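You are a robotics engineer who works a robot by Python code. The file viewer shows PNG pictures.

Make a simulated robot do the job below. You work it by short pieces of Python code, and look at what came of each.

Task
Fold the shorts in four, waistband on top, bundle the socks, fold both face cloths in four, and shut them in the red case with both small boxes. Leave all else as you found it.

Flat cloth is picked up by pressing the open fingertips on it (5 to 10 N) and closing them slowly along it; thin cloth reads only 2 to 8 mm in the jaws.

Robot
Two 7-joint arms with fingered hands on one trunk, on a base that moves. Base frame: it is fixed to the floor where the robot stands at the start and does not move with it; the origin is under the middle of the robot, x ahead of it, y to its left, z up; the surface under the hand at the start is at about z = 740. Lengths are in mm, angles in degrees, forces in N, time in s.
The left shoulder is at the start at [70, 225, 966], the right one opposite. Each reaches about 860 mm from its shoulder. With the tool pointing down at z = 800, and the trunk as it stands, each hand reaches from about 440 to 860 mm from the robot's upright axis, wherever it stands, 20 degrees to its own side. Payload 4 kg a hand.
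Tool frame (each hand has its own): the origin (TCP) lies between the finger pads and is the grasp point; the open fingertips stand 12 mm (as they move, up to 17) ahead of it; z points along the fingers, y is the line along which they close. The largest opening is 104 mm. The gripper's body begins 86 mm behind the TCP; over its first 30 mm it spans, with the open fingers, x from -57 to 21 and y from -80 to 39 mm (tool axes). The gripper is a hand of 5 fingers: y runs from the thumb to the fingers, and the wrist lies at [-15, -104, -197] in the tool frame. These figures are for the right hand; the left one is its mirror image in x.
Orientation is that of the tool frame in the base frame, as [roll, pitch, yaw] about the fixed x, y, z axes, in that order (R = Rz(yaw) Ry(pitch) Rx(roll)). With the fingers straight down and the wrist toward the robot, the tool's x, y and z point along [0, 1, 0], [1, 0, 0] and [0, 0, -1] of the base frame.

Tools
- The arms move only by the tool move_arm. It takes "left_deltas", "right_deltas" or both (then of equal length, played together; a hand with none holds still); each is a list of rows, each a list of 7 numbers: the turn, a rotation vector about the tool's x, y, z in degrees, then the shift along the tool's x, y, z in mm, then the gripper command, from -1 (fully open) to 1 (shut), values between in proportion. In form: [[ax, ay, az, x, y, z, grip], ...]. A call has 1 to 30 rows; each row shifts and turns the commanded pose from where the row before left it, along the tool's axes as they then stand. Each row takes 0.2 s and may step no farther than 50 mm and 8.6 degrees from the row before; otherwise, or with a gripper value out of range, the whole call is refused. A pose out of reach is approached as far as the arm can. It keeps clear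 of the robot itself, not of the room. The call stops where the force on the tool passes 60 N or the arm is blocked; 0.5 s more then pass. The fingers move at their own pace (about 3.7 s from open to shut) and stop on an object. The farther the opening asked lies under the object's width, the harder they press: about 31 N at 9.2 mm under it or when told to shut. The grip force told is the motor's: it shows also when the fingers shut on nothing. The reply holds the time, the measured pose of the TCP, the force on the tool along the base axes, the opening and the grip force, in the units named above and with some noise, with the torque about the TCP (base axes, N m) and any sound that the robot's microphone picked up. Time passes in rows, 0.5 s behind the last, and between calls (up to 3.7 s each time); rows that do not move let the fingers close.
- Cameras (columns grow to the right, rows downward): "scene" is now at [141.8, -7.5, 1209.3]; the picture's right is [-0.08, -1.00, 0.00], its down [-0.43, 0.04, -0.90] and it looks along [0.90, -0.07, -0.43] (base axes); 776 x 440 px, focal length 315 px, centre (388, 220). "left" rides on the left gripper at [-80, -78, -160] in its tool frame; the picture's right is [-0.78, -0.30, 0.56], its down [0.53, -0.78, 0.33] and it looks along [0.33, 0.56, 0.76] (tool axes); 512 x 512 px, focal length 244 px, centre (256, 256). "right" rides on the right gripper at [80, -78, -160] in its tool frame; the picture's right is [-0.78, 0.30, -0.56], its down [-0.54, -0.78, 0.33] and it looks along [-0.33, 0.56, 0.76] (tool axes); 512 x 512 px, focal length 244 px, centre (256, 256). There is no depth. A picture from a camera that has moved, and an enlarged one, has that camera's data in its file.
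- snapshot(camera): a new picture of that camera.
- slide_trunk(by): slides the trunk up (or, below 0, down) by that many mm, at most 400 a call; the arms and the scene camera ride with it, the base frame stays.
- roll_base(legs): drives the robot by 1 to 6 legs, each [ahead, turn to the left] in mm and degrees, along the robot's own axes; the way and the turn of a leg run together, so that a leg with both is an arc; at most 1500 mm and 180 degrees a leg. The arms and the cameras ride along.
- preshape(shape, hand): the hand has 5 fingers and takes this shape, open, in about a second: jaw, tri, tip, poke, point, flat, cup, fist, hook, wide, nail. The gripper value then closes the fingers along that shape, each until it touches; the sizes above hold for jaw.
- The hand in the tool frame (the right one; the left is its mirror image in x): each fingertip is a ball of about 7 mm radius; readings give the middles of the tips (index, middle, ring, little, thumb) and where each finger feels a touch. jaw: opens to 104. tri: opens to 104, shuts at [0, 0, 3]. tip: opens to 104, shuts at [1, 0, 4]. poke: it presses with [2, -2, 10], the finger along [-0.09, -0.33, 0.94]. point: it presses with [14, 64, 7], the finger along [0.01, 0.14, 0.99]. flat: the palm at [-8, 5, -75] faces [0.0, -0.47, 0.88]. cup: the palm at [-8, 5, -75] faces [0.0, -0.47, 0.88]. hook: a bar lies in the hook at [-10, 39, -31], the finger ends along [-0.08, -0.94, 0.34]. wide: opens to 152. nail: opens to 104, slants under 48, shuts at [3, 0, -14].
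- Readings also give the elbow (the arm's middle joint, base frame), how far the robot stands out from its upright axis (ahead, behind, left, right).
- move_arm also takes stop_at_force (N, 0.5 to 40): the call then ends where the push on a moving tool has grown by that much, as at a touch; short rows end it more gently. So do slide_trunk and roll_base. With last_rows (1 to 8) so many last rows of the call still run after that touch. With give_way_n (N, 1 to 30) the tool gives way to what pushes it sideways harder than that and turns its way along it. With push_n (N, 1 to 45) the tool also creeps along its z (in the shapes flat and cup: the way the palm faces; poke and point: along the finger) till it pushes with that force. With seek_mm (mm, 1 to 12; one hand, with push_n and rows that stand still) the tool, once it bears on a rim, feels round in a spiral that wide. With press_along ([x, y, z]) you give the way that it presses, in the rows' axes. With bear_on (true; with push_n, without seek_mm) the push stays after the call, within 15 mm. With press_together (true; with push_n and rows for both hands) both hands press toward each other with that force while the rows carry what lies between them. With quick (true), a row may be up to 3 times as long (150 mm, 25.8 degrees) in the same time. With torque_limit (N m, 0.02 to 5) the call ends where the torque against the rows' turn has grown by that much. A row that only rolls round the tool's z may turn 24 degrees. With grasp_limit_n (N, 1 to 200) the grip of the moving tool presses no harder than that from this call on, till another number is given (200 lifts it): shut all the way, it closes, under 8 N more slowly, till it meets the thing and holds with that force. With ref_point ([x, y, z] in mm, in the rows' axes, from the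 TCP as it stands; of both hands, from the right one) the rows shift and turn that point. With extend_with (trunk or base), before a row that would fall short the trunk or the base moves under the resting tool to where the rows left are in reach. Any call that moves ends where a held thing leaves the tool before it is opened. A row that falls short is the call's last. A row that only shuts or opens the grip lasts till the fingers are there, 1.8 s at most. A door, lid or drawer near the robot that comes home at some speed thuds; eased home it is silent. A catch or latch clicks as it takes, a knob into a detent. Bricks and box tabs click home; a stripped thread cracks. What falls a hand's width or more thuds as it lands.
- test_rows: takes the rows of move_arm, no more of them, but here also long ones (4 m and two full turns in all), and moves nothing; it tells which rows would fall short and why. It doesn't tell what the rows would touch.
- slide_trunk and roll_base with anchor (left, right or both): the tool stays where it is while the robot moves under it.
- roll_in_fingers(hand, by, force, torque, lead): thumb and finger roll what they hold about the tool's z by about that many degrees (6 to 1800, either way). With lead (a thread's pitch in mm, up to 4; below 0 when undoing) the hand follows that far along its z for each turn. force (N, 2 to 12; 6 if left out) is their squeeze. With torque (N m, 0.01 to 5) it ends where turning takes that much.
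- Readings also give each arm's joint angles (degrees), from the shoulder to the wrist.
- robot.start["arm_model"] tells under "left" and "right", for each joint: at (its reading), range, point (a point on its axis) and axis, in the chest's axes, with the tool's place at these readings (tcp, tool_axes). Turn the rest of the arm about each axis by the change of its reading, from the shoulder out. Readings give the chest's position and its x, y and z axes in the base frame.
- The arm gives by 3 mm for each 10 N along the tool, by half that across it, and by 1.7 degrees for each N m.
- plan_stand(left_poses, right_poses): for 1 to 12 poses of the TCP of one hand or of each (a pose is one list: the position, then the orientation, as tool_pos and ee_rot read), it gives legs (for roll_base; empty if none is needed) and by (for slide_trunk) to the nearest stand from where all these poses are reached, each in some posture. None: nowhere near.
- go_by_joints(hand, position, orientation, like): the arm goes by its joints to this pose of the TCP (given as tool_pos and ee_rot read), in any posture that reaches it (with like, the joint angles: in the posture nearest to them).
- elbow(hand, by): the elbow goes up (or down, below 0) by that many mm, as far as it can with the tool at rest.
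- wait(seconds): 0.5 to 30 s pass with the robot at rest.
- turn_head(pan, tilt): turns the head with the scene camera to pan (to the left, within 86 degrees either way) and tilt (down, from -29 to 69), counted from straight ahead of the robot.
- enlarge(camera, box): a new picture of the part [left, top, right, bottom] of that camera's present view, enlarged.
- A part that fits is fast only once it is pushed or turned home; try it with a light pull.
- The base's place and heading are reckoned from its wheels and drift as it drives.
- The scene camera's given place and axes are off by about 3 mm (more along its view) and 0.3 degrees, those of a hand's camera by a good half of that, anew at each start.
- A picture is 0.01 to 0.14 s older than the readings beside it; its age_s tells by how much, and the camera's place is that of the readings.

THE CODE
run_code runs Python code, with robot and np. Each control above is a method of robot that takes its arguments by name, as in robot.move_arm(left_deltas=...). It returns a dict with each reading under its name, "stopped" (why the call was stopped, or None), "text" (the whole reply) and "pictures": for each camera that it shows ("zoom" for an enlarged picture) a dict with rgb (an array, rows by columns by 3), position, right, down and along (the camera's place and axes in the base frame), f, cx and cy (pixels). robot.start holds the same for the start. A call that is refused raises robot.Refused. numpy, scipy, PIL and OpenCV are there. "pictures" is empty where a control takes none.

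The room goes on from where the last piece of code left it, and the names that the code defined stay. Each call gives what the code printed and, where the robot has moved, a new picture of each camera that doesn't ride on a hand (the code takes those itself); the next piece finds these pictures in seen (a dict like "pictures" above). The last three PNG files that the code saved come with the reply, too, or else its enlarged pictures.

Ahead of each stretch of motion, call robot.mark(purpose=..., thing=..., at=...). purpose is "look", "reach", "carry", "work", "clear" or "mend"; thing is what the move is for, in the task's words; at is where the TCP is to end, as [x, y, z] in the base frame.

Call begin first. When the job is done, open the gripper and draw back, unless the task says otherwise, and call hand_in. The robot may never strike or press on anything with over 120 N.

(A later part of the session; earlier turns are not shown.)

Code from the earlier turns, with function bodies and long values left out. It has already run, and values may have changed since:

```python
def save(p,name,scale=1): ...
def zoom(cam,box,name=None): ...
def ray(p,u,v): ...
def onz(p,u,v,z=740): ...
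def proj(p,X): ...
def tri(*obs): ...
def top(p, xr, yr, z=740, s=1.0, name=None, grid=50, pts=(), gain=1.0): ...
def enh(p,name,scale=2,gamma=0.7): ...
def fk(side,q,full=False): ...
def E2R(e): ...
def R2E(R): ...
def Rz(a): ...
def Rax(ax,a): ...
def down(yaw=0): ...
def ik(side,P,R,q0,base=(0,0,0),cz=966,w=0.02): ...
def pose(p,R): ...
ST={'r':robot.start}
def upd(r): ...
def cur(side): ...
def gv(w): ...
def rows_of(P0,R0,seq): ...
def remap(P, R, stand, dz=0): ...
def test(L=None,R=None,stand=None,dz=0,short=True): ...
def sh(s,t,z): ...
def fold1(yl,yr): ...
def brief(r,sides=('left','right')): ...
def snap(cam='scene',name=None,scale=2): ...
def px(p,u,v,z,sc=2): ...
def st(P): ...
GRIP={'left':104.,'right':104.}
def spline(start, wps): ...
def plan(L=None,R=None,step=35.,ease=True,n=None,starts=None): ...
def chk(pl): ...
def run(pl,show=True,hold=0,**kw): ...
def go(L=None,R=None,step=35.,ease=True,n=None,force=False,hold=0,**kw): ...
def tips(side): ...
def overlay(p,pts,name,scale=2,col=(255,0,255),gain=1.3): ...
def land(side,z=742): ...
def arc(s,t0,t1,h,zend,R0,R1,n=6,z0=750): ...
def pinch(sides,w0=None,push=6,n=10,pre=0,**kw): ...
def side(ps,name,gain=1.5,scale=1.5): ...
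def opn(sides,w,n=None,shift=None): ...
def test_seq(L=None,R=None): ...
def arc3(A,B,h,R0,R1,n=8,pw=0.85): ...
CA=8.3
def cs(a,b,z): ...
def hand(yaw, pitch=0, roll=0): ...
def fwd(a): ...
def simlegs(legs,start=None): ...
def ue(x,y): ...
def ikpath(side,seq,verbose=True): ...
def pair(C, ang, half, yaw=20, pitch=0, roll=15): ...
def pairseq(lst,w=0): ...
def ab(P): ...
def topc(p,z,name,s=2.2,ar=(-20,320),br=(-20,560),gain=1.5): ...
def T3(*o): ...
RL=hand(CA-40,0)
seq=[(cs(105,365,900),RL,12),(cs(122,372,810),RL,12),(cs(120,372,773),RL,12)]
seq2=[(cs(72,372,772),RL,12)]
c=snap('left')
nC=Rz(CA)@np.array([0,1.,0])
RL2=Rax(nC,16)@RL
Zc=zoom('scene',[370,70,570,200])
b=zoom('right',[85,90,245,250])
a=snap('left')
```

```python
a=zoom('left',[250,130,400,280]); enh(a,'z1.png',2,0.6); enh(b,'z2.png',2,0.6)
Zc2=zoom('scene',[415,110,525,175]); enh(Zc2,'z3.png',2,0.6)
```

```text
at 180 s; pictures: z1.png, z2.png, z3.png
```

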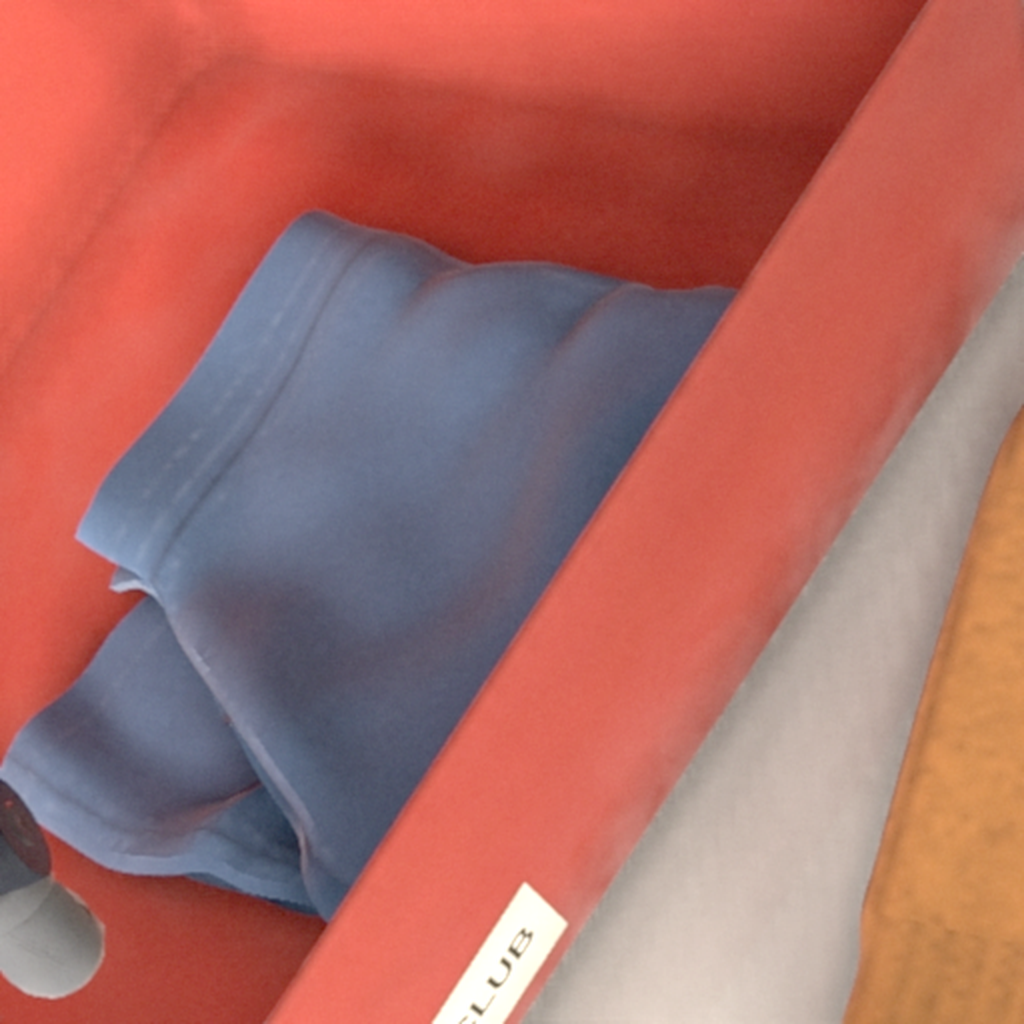

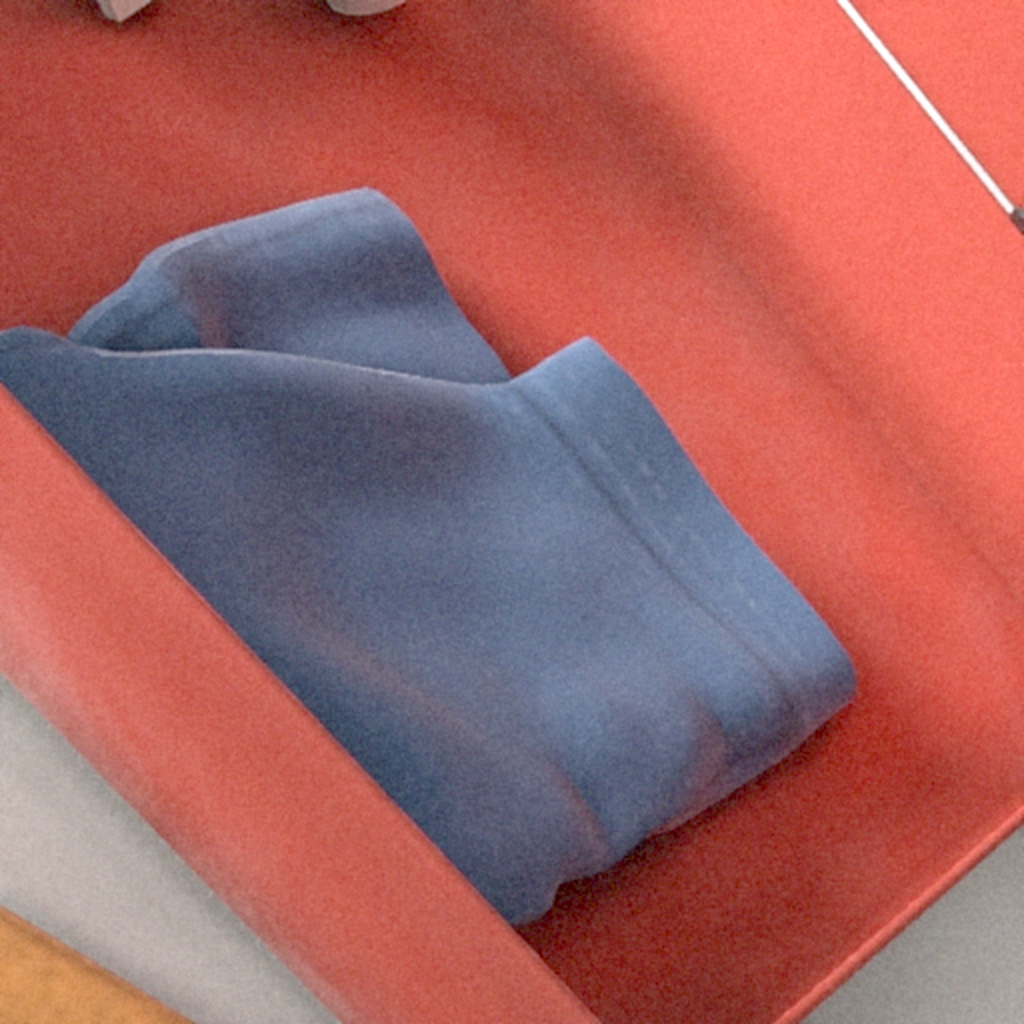

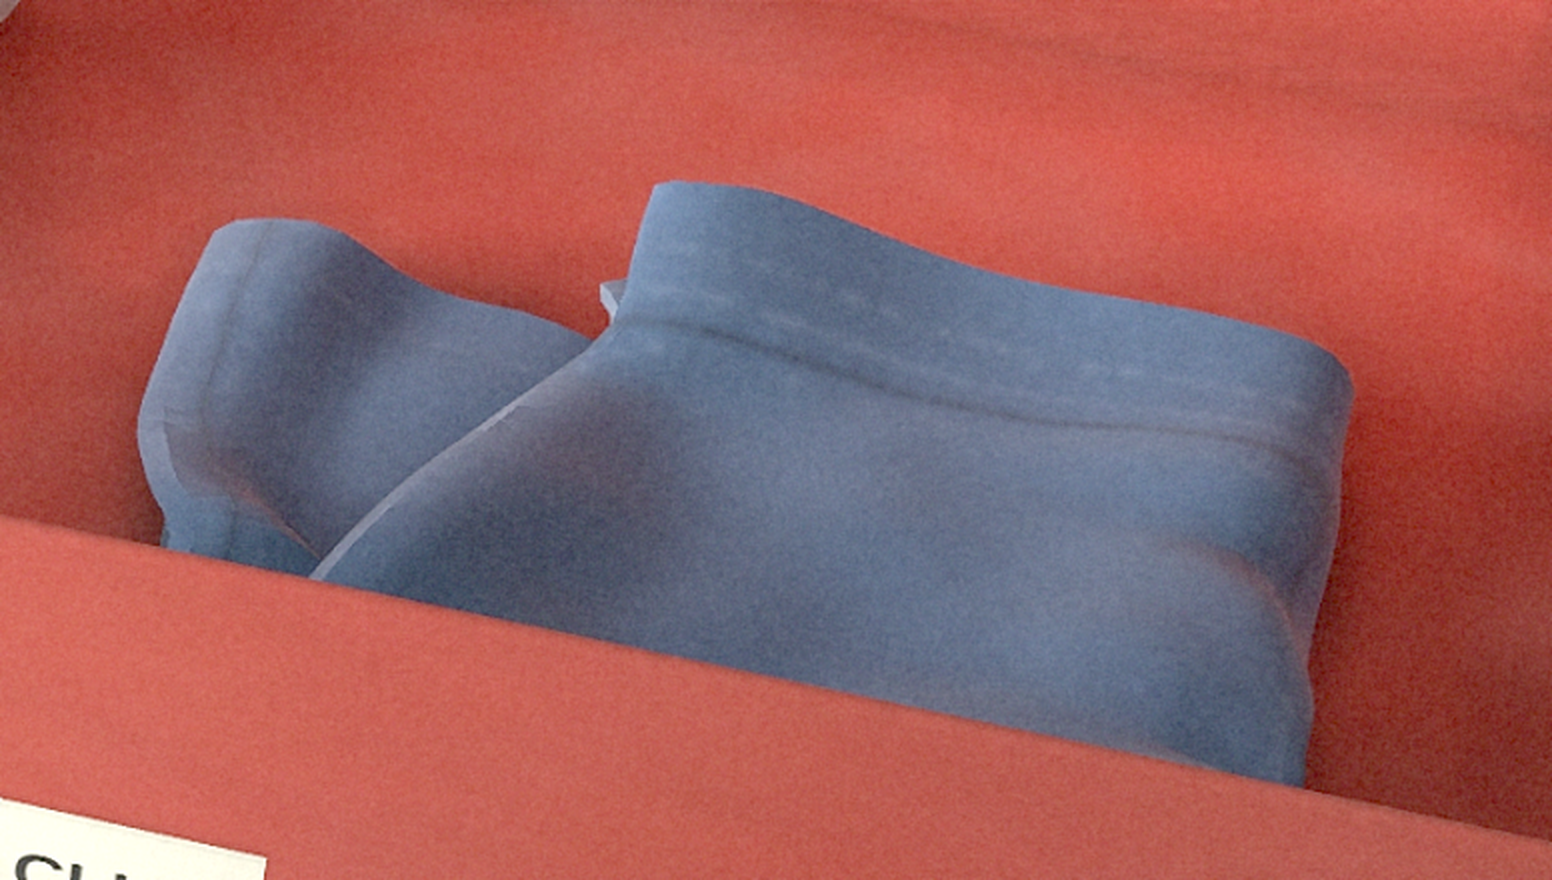

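```python
print('waist L',T3((a,77,537),(b,586,338),(Zc2,655,185)))
print('inner waist L',T3((a,110,586),(Zc2,601,288)))
print('band seam L',T3((a,150,580),(b,515,382),(Zc2,620,320)))
print('waist R',T3((a,315,211),(b,850,665),(Zc2,1335,355)))
print('seam R',T3((a,378,235),(b,785,690),(Zc2,1305,462)))
print('hem L',T3((a,3,768),(b,365,189),(Zc2,235,222)))
print('hem mid',ab(px(a,120,622,752)),ab(px(b,480,335,752)),ab(px(Zc2,520,312,752)))
```

```text
waist L (array([184., 343., 778.]), [0.4, 2.1, 2.2])
inner waist L (array([190., 339., 747.]), [0.4, 0.4])
band seam L (array([159., 343., 768.]), [0.6, 2.8, 2.7])
waist R (array([184., 465., 771.]), [1.8, 3.7, 2.0])
seam R (array([155., 462., 772.]), [1.1, 4.6, 3.6])
hem L (array([168., 272., 766.]), [1.1, 1.3, 2.2])
hem mid [174. 330. 752.] [178. 315. 752.] [173. 326. 752.]
at 180 s; pictures: none, as the robot has not moved
```

```python
Zs=zoom('scene',[360,190,680,440])
top(Zs,(350,800),(-460,60),z=746,s=2.2,name='t1.png',gain=1.5)
def P3(x,y,z): return np.array([x,y,z],float)
YLs,YRs=hand(-70),hand(60)
cL0,cR0=P3(658,-28,0),P3(632,-312,0); dT=P3(-200,-54,0)
L=[(cL0+[0,0,850],YLs),(cL0+[0,0,753],YLs),(cL0+dT*.5+[0,0,870],YLs),(cL0+dT+[0,0,762],YLs),(cL0+dT+[0,100,900],YLs),(cL0+dT+[0,100,900],YLs),(cL0+dT+[0,100,900],YLs)]
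R=[(cR0+[0,0,850],YRs),(cR0+[0,0,753],YRs),(cR0+dT*.5+[0,0,870],YRs),(cR0+dT+[0,0,762],YRs),(P3(500,-230,770),hand(60)),(P3(500,-230,753),hand(100)),(P3(470,-130,770),hand(100))]
b0=tuple(ST['r']['robot x, y, heading'])
for stand,dz in((b0,0),(b0,80),(b0,150),((110,-165,5),0),((100,-170,10),0),((80,-175,10),0),((110,-165,-10),0)):
    print(stand,dz,test(L,R,stand,dz)[:330])
```

```text
(175.7, -156.3, 10.9) 0 right hand would fall short: row 1, 2, 3, 4, 5, 6 (row 1: joint 7 at its end (1 is at the shoulder); short by 25.0 mm and 5.0 degrees; another posture of the arm reaches the last pose; with extend_with the robot looks for a place from which the rows are in reach)
(175.7, -156.3, 10.9) 80 right hand would fall short: row 3, 4, 5 (row 3: joint 3, 7 at its end (1 is at the shoulder); short by 49.0 mm and 0.0 degrees; another posture of the arm reaches the last pose; with extend_with the robot looks for a place from which the rows are in reach)
(175.7, -156.3, 10.9) 150 right hand would fall short: row 4, 5 (row 4: joint 5 at its end (1 is at the shoulder); short by 70.0 mm and 0.0 degrees; another posture of the arm reaches the last pose; with extend_with the robot looks for a place from which the rows are in reach)
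(110, -165, 5) 0 right hand would fall short: row 1, 2, 3, 4, 6, 7 (row 1: joint 7 at its end (1 is at the shoulder); short by 35.0 mm and 11.0 degrees; another posture of the arm reaches the last pose; with extend_with the robot looks for a place from which the rows are in reach)
(100, -170, 10) 0 right hand would fall short: row 1, 2, 3, 4, 5, 6, 7 (row 1: joint 7 at its end (1 is at the shoulder); short by 32.0 mm and 9.0 degrees; another posture of the arm reaches the last pose; with extend_with the robot looks for a place from which the rows are in reach)
(80, -175, 10) 0 right hand would fall short: row 1, 2, 3, 4, 6, 7 (row 1: joint 7 at its end (1 is at the shoulder); short by 36.0 mm and 10.0 degrees; another posture of the arm reaches the last pose; with extend_with the robot looks for a place from which the rows are in reach)
(110, -165, -10) 0 left hand would fall short: row 5, 6, 7 (row 5: joint 4 at its end (1 is at the shoulder); short by 150.0 mm and 0.0 degrees; the last pose is in reach with the trunk moved by -50.0 mm; with extend_with the robot looks for a place from which the rows are in reach)
right hand would fall short: row 1, 2, 3, 4, 6 (row 1: joint 7 at
at 180 s; pictures: scene, t1.png
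```

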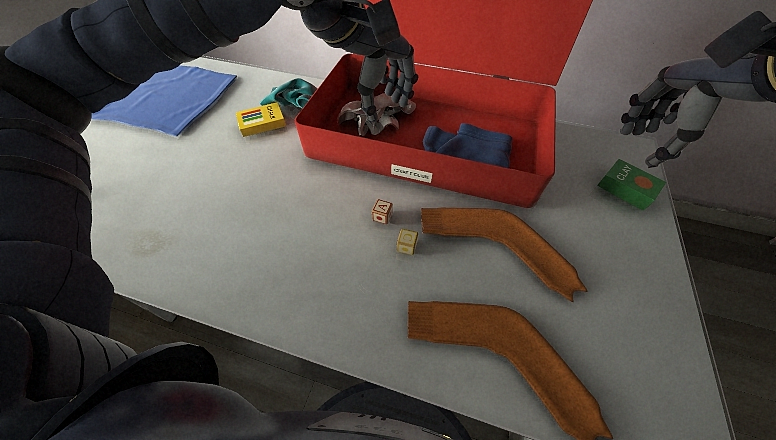

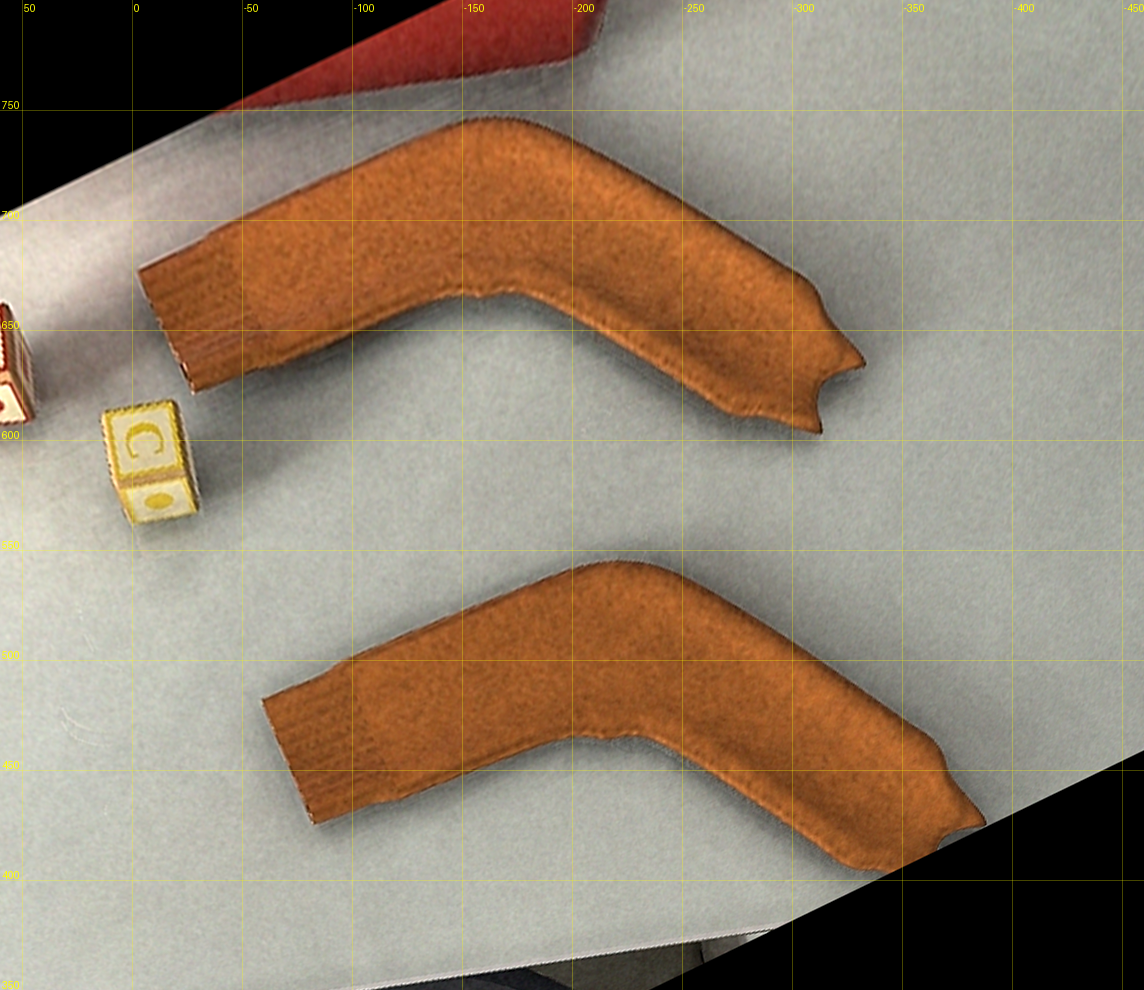

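```python
def world(P,r=None):
    r=r or ST['r']; b=r['robot x, y, heading']; return np.array(P)@Rz(b[2]).T+[b[0],b[1],r['chest position'][2]]
q0=np.array(ST['r']['right_joint angles']); qf=q0.copy(); qf[4]+=180;qf[5]*=-1;qf[6]+=180
def iks(side,seq,q,stand,cz):
    for w in seq:
        q,e,a=ik(side,w[0],w[1],q,stand,cz); P,R_,pts=fk(side,q,True); pts=pts@Rz(stand[2]).T+[stand[0],stand[1],cz]
        print('  q',q.round(),'err',round(e,1),round(a,1),'elbow',pts[3].round(),'wrist',pts[5].round())
for stand,cz in((b0,1069),(b0,1170),((110,-168,10),1069)):
    print(stand,cz); iks('right',R,qf,stand,cz)
tgt=(P3(640,-330,920),hand(50))
q1,e,a_=ik('right',*tgt,qf,b0,1069); print(q1.round(),e)
for u in np.linspace(0,1,9): print(world(fk('right',q0+(q1-q0)*u)[0]).round())
```

```text
(175.7, -156.3, 10.9) 1069
  q [ 90.  81. -95. 129.  87. -49.  -0.] err 0.0 0.0 elbow [ 419. -667. 1068.] wrist [ 593. -410. 1047.]
  q [  79.   77. -102.  125.   73.  -36.    2.] err 0.0 0.0 elbow [ 435. -659. 1047.] wrist [ 593. -410.  950.]
  q [ 95.  97. -96. 141.  97. -54.  -8.] err 21.6 3.1 elbow [ 331. -692. 1066.] wrist [ 524. -448. 1067.]
  q [  69.  111. -114.  141.   92.  -23.  -40.] err 46.1 6.4 elbow [ 250. -691. 1097.] wrist [ 434. -509.  925.]
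  q [ 68.  67. -96. 141.  47. -48.  34.] err 34.8 4.1 elbow [ 477. -628. 1011.] wrist [ 507. -325.  953.]
  q [ 69.  67. -95. 136.  81. -45. -24.] err 0.0 0.0 elbow [ 477. -629. 1015.] wrist [ 533. -330.  950.]
  q [ 68.  45. -91. 137.  65. -53.   3.] err 0.0 0.0 elbow [ 553. -537.  976.] wrist [ 503. -230.  967.]
(175.7, -156.3, 10.9) 1170
  q [  80.   77. -105.  125.   72.  -35.    3.] err 0.0 0.0 elbow [ 436. -658. 1149.] wrist [ 593. -410. 1047.]
  q [  67.   70. -106.  115.   58.  -23.    9.] err 0.0 0.0 elbow [ 461. -639. 1113.] wrist [ 593. -410.  950.]
  q [  72.   94. -100.  141.   68.  -35.    1.] err 7.1 0.9 elbow [ 346. -689. 1167.] wrist [ 502. -441. 1064.]
  q [  78.   96. -144.  140.    2.  -20.   41.] err 0.1 0.0 elbow [ 325. -692. 1159.] wrist [ 393. -464.  959.]
  q [  72.   60. -124.  138.    8.  -43.   63.] err 0.0 0.0 elbow [ 505. -604. 1103.] wrist [ 461. -328.  967.]
  q [  93.   48. -144.  125.   54.  -11.    2.] err 0.0 0.0 elbow [ 557. -554. 1164.] wrist [ 533. -330.  950.]
  q [  80.   36. -124.  126.   43.  -28.   21.] err 0.0 0.0 elbow [ 586. -492. 1112.] wrist [ 503. -230.  967.]
(110, -168, 10) 1069
  q [ 87.  70. -91. 115.  91. -51.  -6.] err 0.0 0.0 elbow [ 400. -653. 1062.] wrist [ 593. -410. 1047.]
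  q [ 77.  67. -96. 111.  83. -38.  -7.] err 0.0 0.0 elbow [ 408. -645. 1034.] wrist [ 593. -410.  950.]
  q [ 87.  86. -87. 135.  90. -53.  -1.] err 0.0 0.0 elbow [ 317. -693. 1068.] wrist [ 493. -437. 1067.]
  q [  71.   98. -104.  141.   73.  -31.   -8.] err 18.9 2.5 elbow [ 247. -707. 1074.] wrist [ 415. -477.  949.]
  q [ 70.  63. -93. 138.  49. -51.  34.] err 0.0 0.0 elbow [ 420. -633. 1012.] wrist [ 461. -328.  967.]
  q [ 66.  60. -86. 123.  91. -50. -34.] err 0.0 0.0 elbow [ 431. -620.  997.] wrist [ 533. -330.  950.]
  q [ 68.  42. -86. 124.  77. -53. -11.] err 0.0 0.0 elbow [ 489. -540.  974.] wrist [ 503. -230.  967.]
[ 99.  83. -89. 130.  91. -60.  10.] 0.004851503681792086
[ 727. -278.  990.]
[ 660. -196. 1017.]
[ 627. -150. 1095.]
[ 648. -151. 1177.]
[ 711. -190. 1212.]
[ 773. -245. 1177.]
[ 791. -293. 1087.]
[ 743. -320.  986.]
[ 640. -330.  920.]
at 180 s; pictures: none, as the robot has not moved
```

```python
robot.mark(purpose="reach", thing="far sock", at=[632,-312,753])
brief(robot.roll_base(legs=[[-100,0]]))
b1=tuple(ST['r']['robot x, y, heading'])
tgt=(P3(625,-335,900),hand(58))
q1,e,a_=ik('right',*tgt,qf,b1,ST['r']['chest position'][2]); print(q1.round(),e)
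q0=np.array(ST['r']['right_joint angles'])
for u in np.linspace(0,1,9): print(world(fk('right',q0+(q1-q0)*u)[0]).round())
try:
    r=robot.go_by_joints(hand='right',position=list(map(float,tgt[0])),orientation=list(map(float,R2E(tgt[1]))),like=list(map(float,q1))); brief(r)
except robot.Refused as ex: print('refused',ex)
Zs=zoom('scene',[340,170,680,400])
top(Zs,(350,800),(-460,60),z=746,s=2.2,name='t1.png',gain=1.5)
```

```text
t 181.7 stopped: None base [75.1, -174.8, 11.1] chest z 1069.2
  left pos [568.7, 53.0, 974.5] rot [179.9, 0.0, 70.0] F [1.1, -0.5, -2.3] w 43.4 gf 0.0 elbow [290.0, 333.0, 1076.0] q [90.0, 48.0, -70.9, 112.9, 76.8, -76.7, 34.3]
  right pos [629.7, -295.4, 989.4] rot [-180.0, 0.0, 116.4] F [0.1, 0.5, -0.8] w 45.5 gf 0.0 elbow [407.0, -626.0, 1115.0] q [104.8, 61.8, -85.5, 116.1, -99.8, 74.2, -138.5]
[ 91.  71. -86. 110.  97. -58.  -9.] 0.00586643050281979
[ 627. -295.  990.]
[ 569. -210. 1016.]
[ 548. -161. 1094.]
[ 587. -161. 1176.]
[ 667. -202. 1207.]
[ 743. -262. 1164.]
[ 768. -312. 1066.]
[ 724. -336.  961.]
[ 625. -335.  900.]
t 186.6 stopped: None base [75.1, -174.8, 11.1] chest z 1068.3
  left pos [568.1, 53.1, 974.9] rot [179.9, 0.0, 70.0] F [1.0, -1.1, -1.6] w 43.4 gf 0.1 elbow [290.0, 333.0, 1073.0] q [89.6, 47.8, -70.1, 112.8, 76.6, -77.2, 34.2]
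  right pos [624.8, -335.0, 900.4] rot [-179.9, 0.0, 148.0] F [0.4, 0.1, -0.5] w 45.5 gf 0.1 elbow [371.0, -657.0, 1068.0] q [88.7, 71.0, -83.1, 110.7, 96.6, -58.9, -8.4]
at 187 s; pictures: scene, t1.png
```

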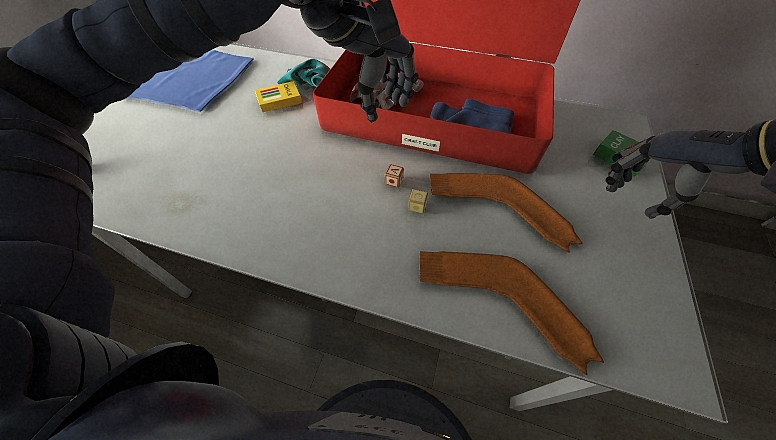

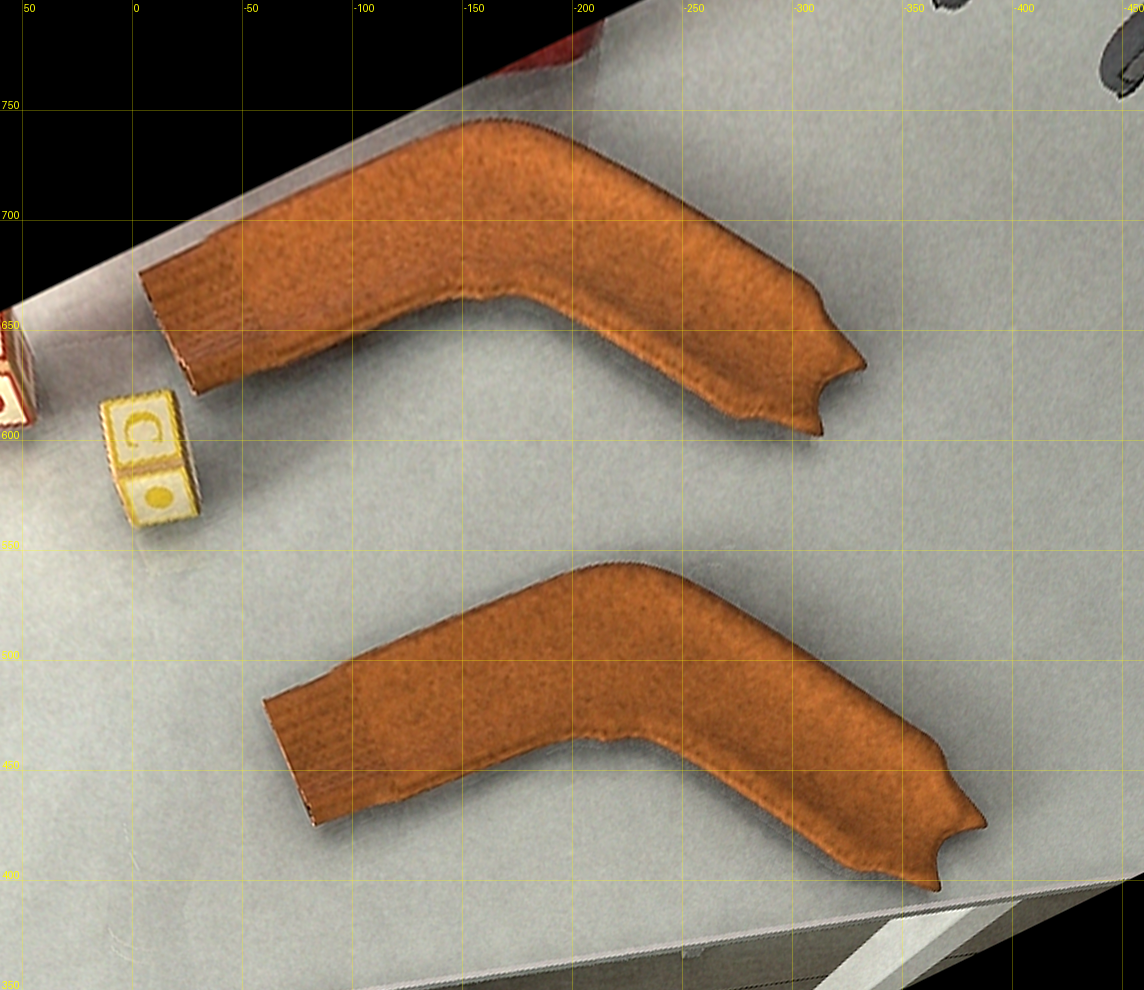

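```python
def pinch2(spec,push=6,n=9,pre=6,**kw):
    # spec: side -> mm that the TCP travels toward the fingers' side while closing
    d={}
    for s,mv in spec.items():
        w=GRIP[s]
        d[s+'_deltas']=[[0,0,0,0,0,0,gv(w)]]*pre+[[0,0,0,0,mv/n,0,gv(x)] for x in np.linspace(w,0,n+1)[1:]]+[[0,0,0,0,0,0,1.0]]*2
        GRIP[s]=0
    r=robot.move_arm(**d,push_n=push,**kw); brief(r,tuple(spec))
    return r
YLs,YRs=hand(-66),hand(59)
cL0,cR0=P3(650.4,-32.7,0),P3(628,-295,0)
r=go([(cL0+[-8,12,860],hand(-60),40),(cL0+[0,0,800],YLs,40),(cL0+[0,0,763],YLs,40)],[(cR0+[0,-15,840],YRs,40),(cR0+[0,0,795],YRs,40),(cR0+[0,0,763],YRs,40)],step=30)
if r:
    r=pinch2({'left':14,'right':14},grasp_limit_n=16)
    side([zoom('left',[160,160,420,420]),zoom('right',[92,160,352,420])],'h.png',gain=1.4)
    Zs=zoom('scene',[340,120,680,400]); enh(Zs,'z1.png',2,0.7)
```

```text
t 190.1 stopped: None base [75.1, -174.8, 11.1] chest z 1069.5
  left pos [650.8, -32.8, 763.5] rot [-179.9, 0.2, 24.3] F [0.0, -1.1, -0.5] w 39.5 gf 0.1 elbow [362.0, 238.0, 965.0] q [69.0, 25.6, -75.0, 75.7, 90.5, -59.0, -34.7]
  right pos [628.5, -294.6, 762.4] rot [-179.8, 0.1, 149.0] F [0.3, -0.1, 0.2] w 41.1 gf 0.0 elbow [401.0, -631.0, 1024.0] q [73.9, 63.2, -89.5, 107.0, 81.6, -42.2, -4.6]
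  > left joints allow a turn about the tool's z of: [70.0, -190.0]
  > right joints allow a turn about the tool's z of: [160.0, -170.0]
t 194.0 stopped: None base [75.1, -174.8, 11.1] chest z 1069.6
  left pos [656.1, -47.3, 753.1] rot [179.7, 0.1, 24.3] F [-0.4, -0.3, 6.9] w 7.0 gf 15.9 elbow [368.0, 224.0, 958.0] q [68.0, 22.9, -75.0, 72.9, 89.6, -57.9, -35.3]
  right pos [634.7, -281.9, 752.6] rot [179.8, 0.1, 149.0] F [-0.3, -0.6, 6.6] w 9.1 gf 16.6 elbow [411.0, -621.0, 1016.0] q [72.7, 60.5, -89.5, 104.7, 80.2, -41.1, -3.9]
  > left_mean force: [-0.58, -0.1, 6.22]
  > right_mean force: [0.12, -1.19, 7.24]
  > left joints allow a turn about the tool's z of: [60.0, -180.0]
  > right joints allow a turn about the tool's z of: [160.0, -170.0]
at 194 s; pictures: scene, h.png, z1.png
```

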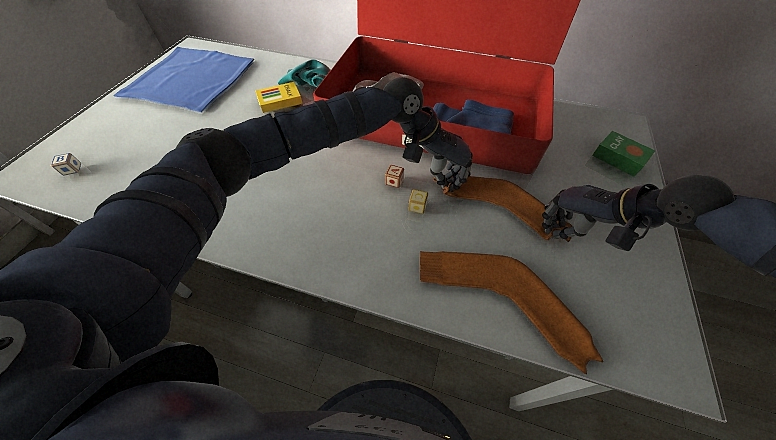

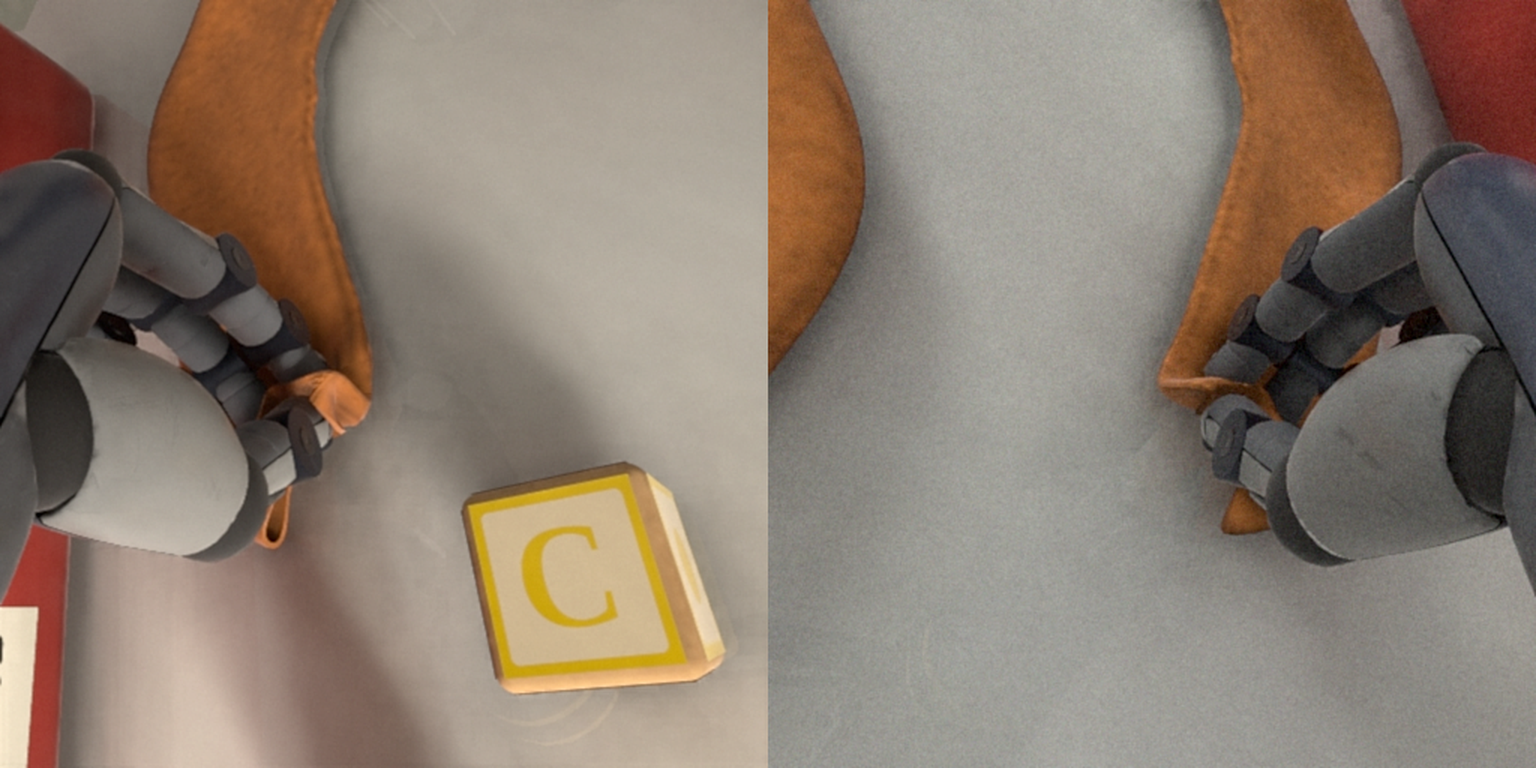

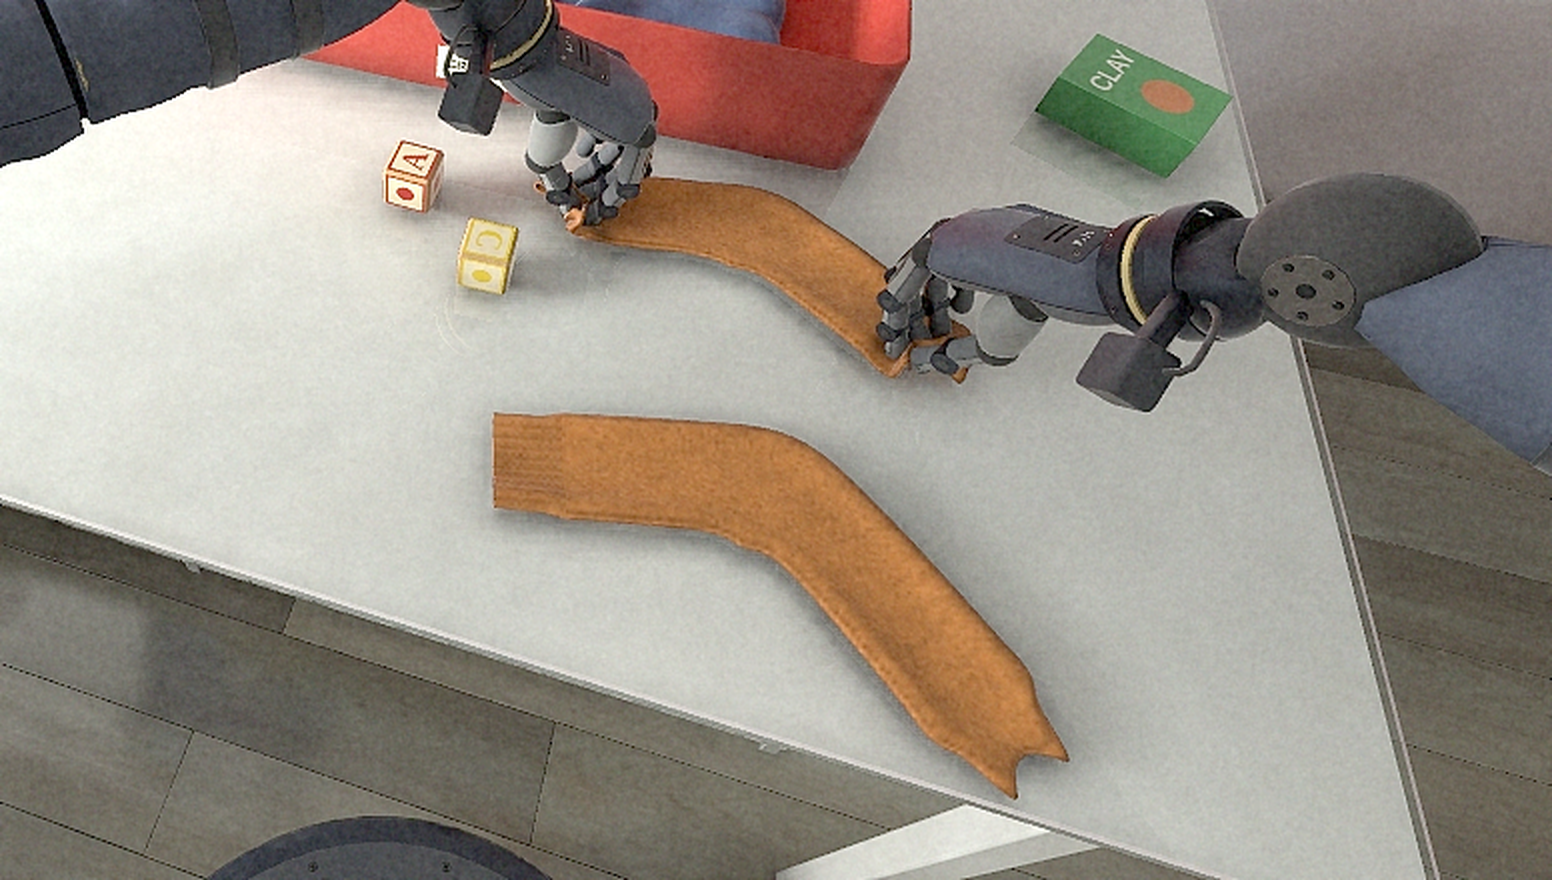

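```python
pL,pR=cur('left')[0].copy(),cur('right')[0].copy(); pL[2]=pR[2]=0
dL,dR=P3(-196,-55,0),P3(-208,-54,0)
robot.mark(purpose="carry", thing="far sock", at=list(pL+dL+[0,0,765]))
r=go([(pL+0.08*dL+[0,-3,805],YLs,0),(pL+0.4*dL+[0,0,845],YLs,0),(pL+0.72*dL+[0,0,835],hand(-67),0)],[(pR+0.08*dR+[0,0,805],YRs,0),(pR+0.4*dR+[0,0,845],YRs,0),(pR+0.72*dR+[0,0,835],hand(58),0)],step=22)
side([snap('left'),snap('right')],'h.png',gain=1.4)
Zs=zoom('scene',[340,120,680,400]); enh(Zs,'z1.png',2,0.7)
```

```text
t 196.8 stopped: None base [75.1, -174.8, 11.1] chest z 1069.9
  left pos [515.2, -85.8, 829.3] rot [-179.7, -0.2, 22.9] F [0.0, -0.8, -1.1] w 5.7 gf 15.7 elbow [334.0, 282.0, 985.0] q [71.3, 34.9, -75.7, 112.4, 79.3, -62.0, -4.0]
  right pos [485.3, -321.4, 831.6] rot [-179.6, -0.1, 148.0] F [1.4, 0.4, 0.1] w 4.7 gf 16.3 elbow [302.0, -692.0, 1058.0] q [75.1, 84.3, -84.3, 139.5, 75.5, -49.1, 11.3]
  > left joints allow a turn about the tool's z of: [170.0, -160.0]
  > right joints allow a turn about the tool's z of: [10.0, -210.0]
at 197 s; pictures: scene, h.png, z1.png
```

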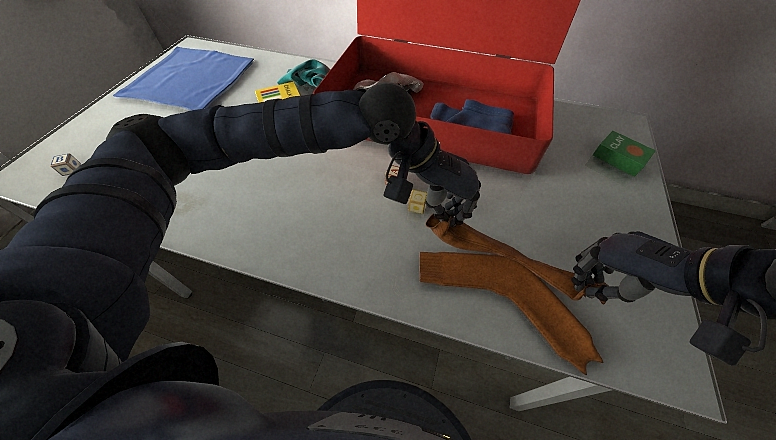

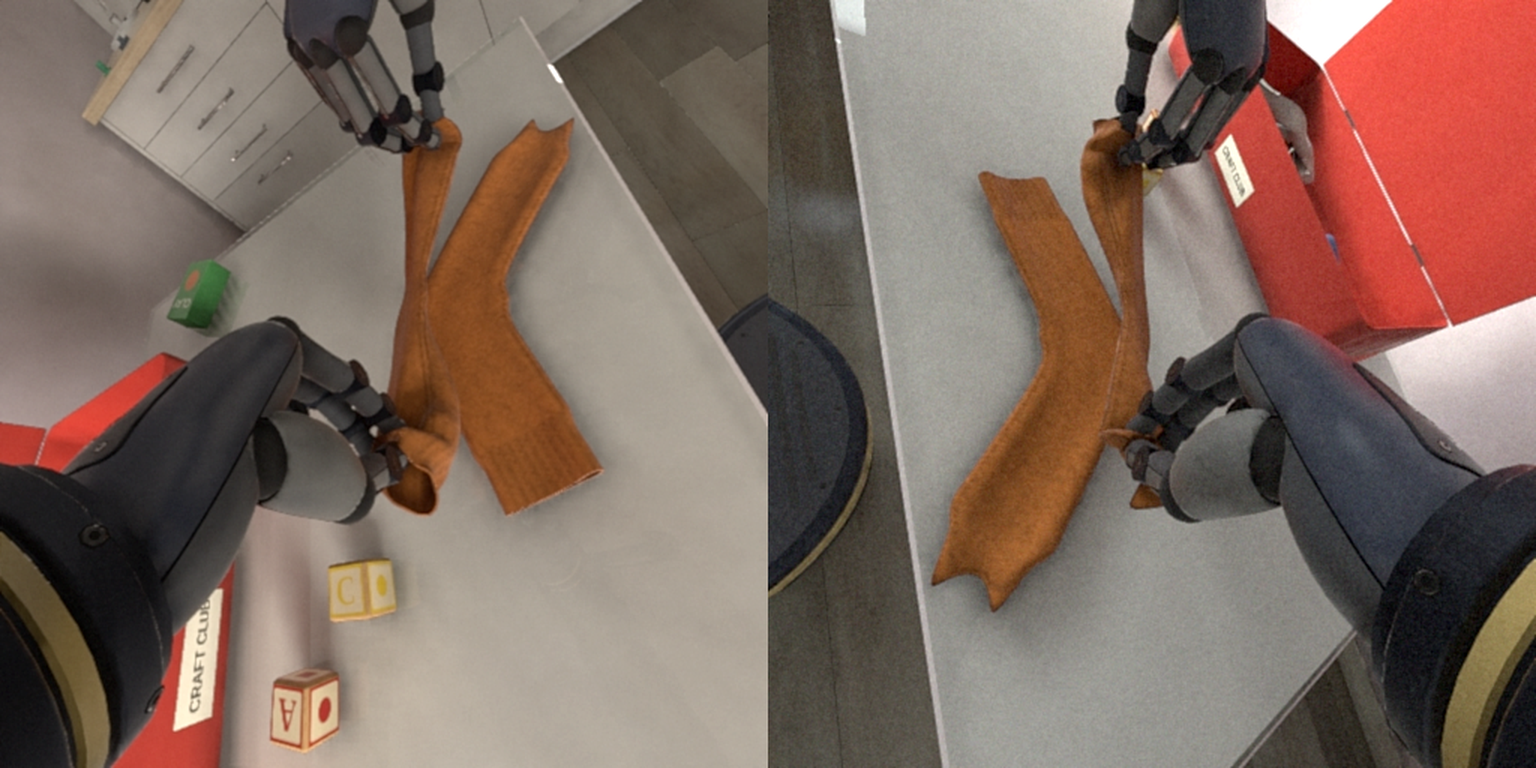

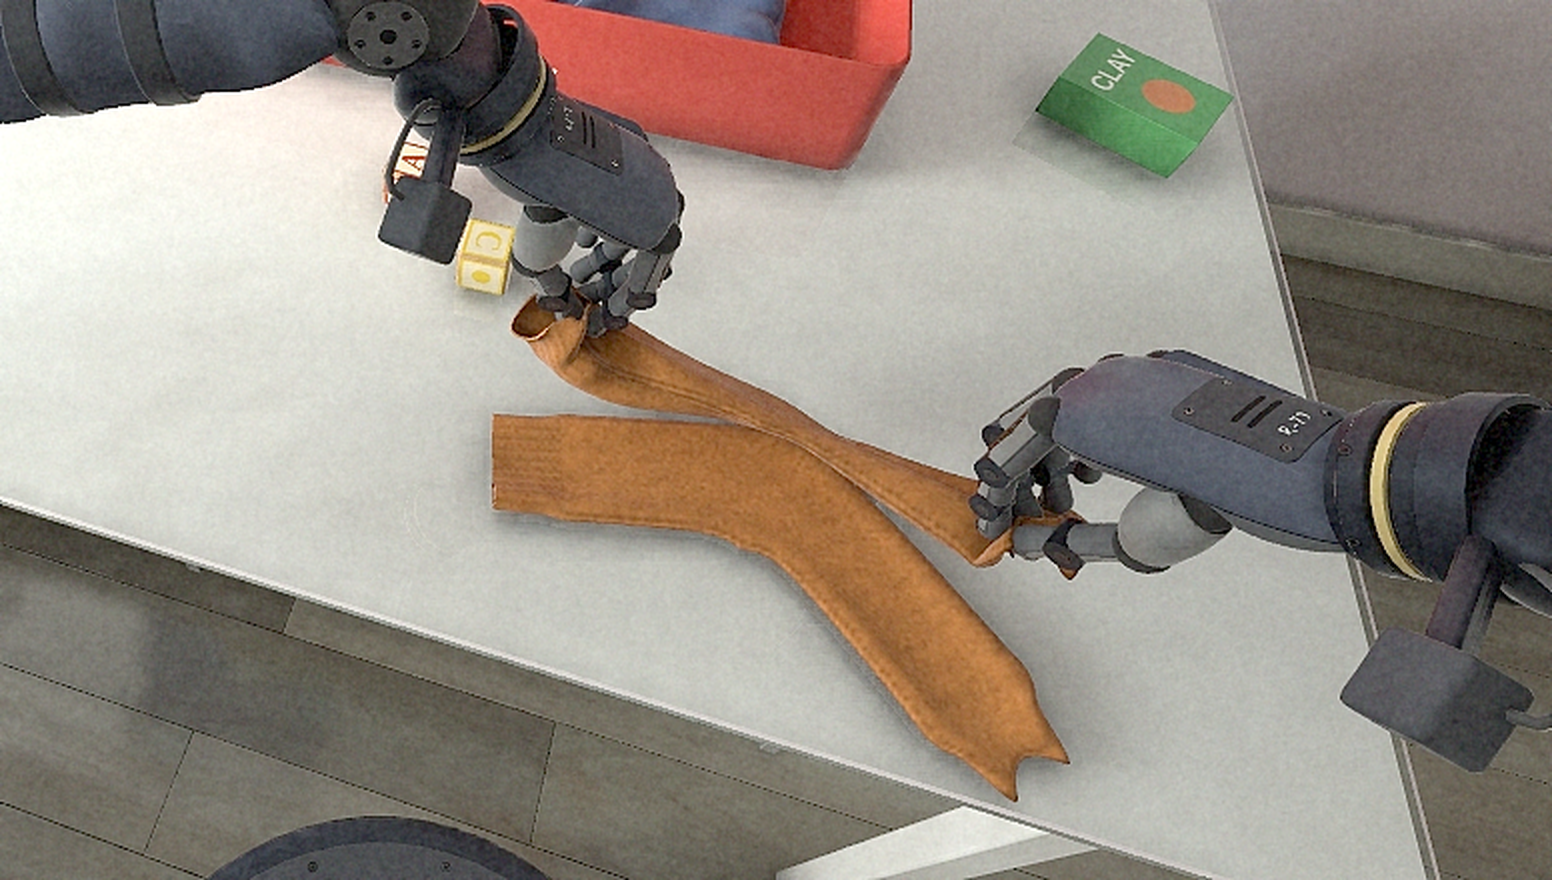

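```python
r=go([(pL+0.9*dL+[0,0,800],hand(-67),0),(pL+dL+[0,0,765],hand(-67),0)],[(pR+0.9*dR+[0,0,800],hand(58),0),(pR+dR+[0,0,765],hand(58),0)],step=14)
side([snap('left'),snap('right')],'h.png',gain=1.4)
Zs=zoom('scene',[340,160,680,400]); enh(Zs,'z1.png',2,0.7)
```

```text
NOT RUN 9 right hand would fall short: row 5, 7 (row 5: joint 4 at its end (1 is at the shoulder); short by 9.0 mm and 0.0 degrees; the last pose is in reach with the trunk moved by 50.0 mm; with extend_with the robot looks for a place from which the rows are in reach)
at 197 s; pictures: scene, h.png, z1.png
```

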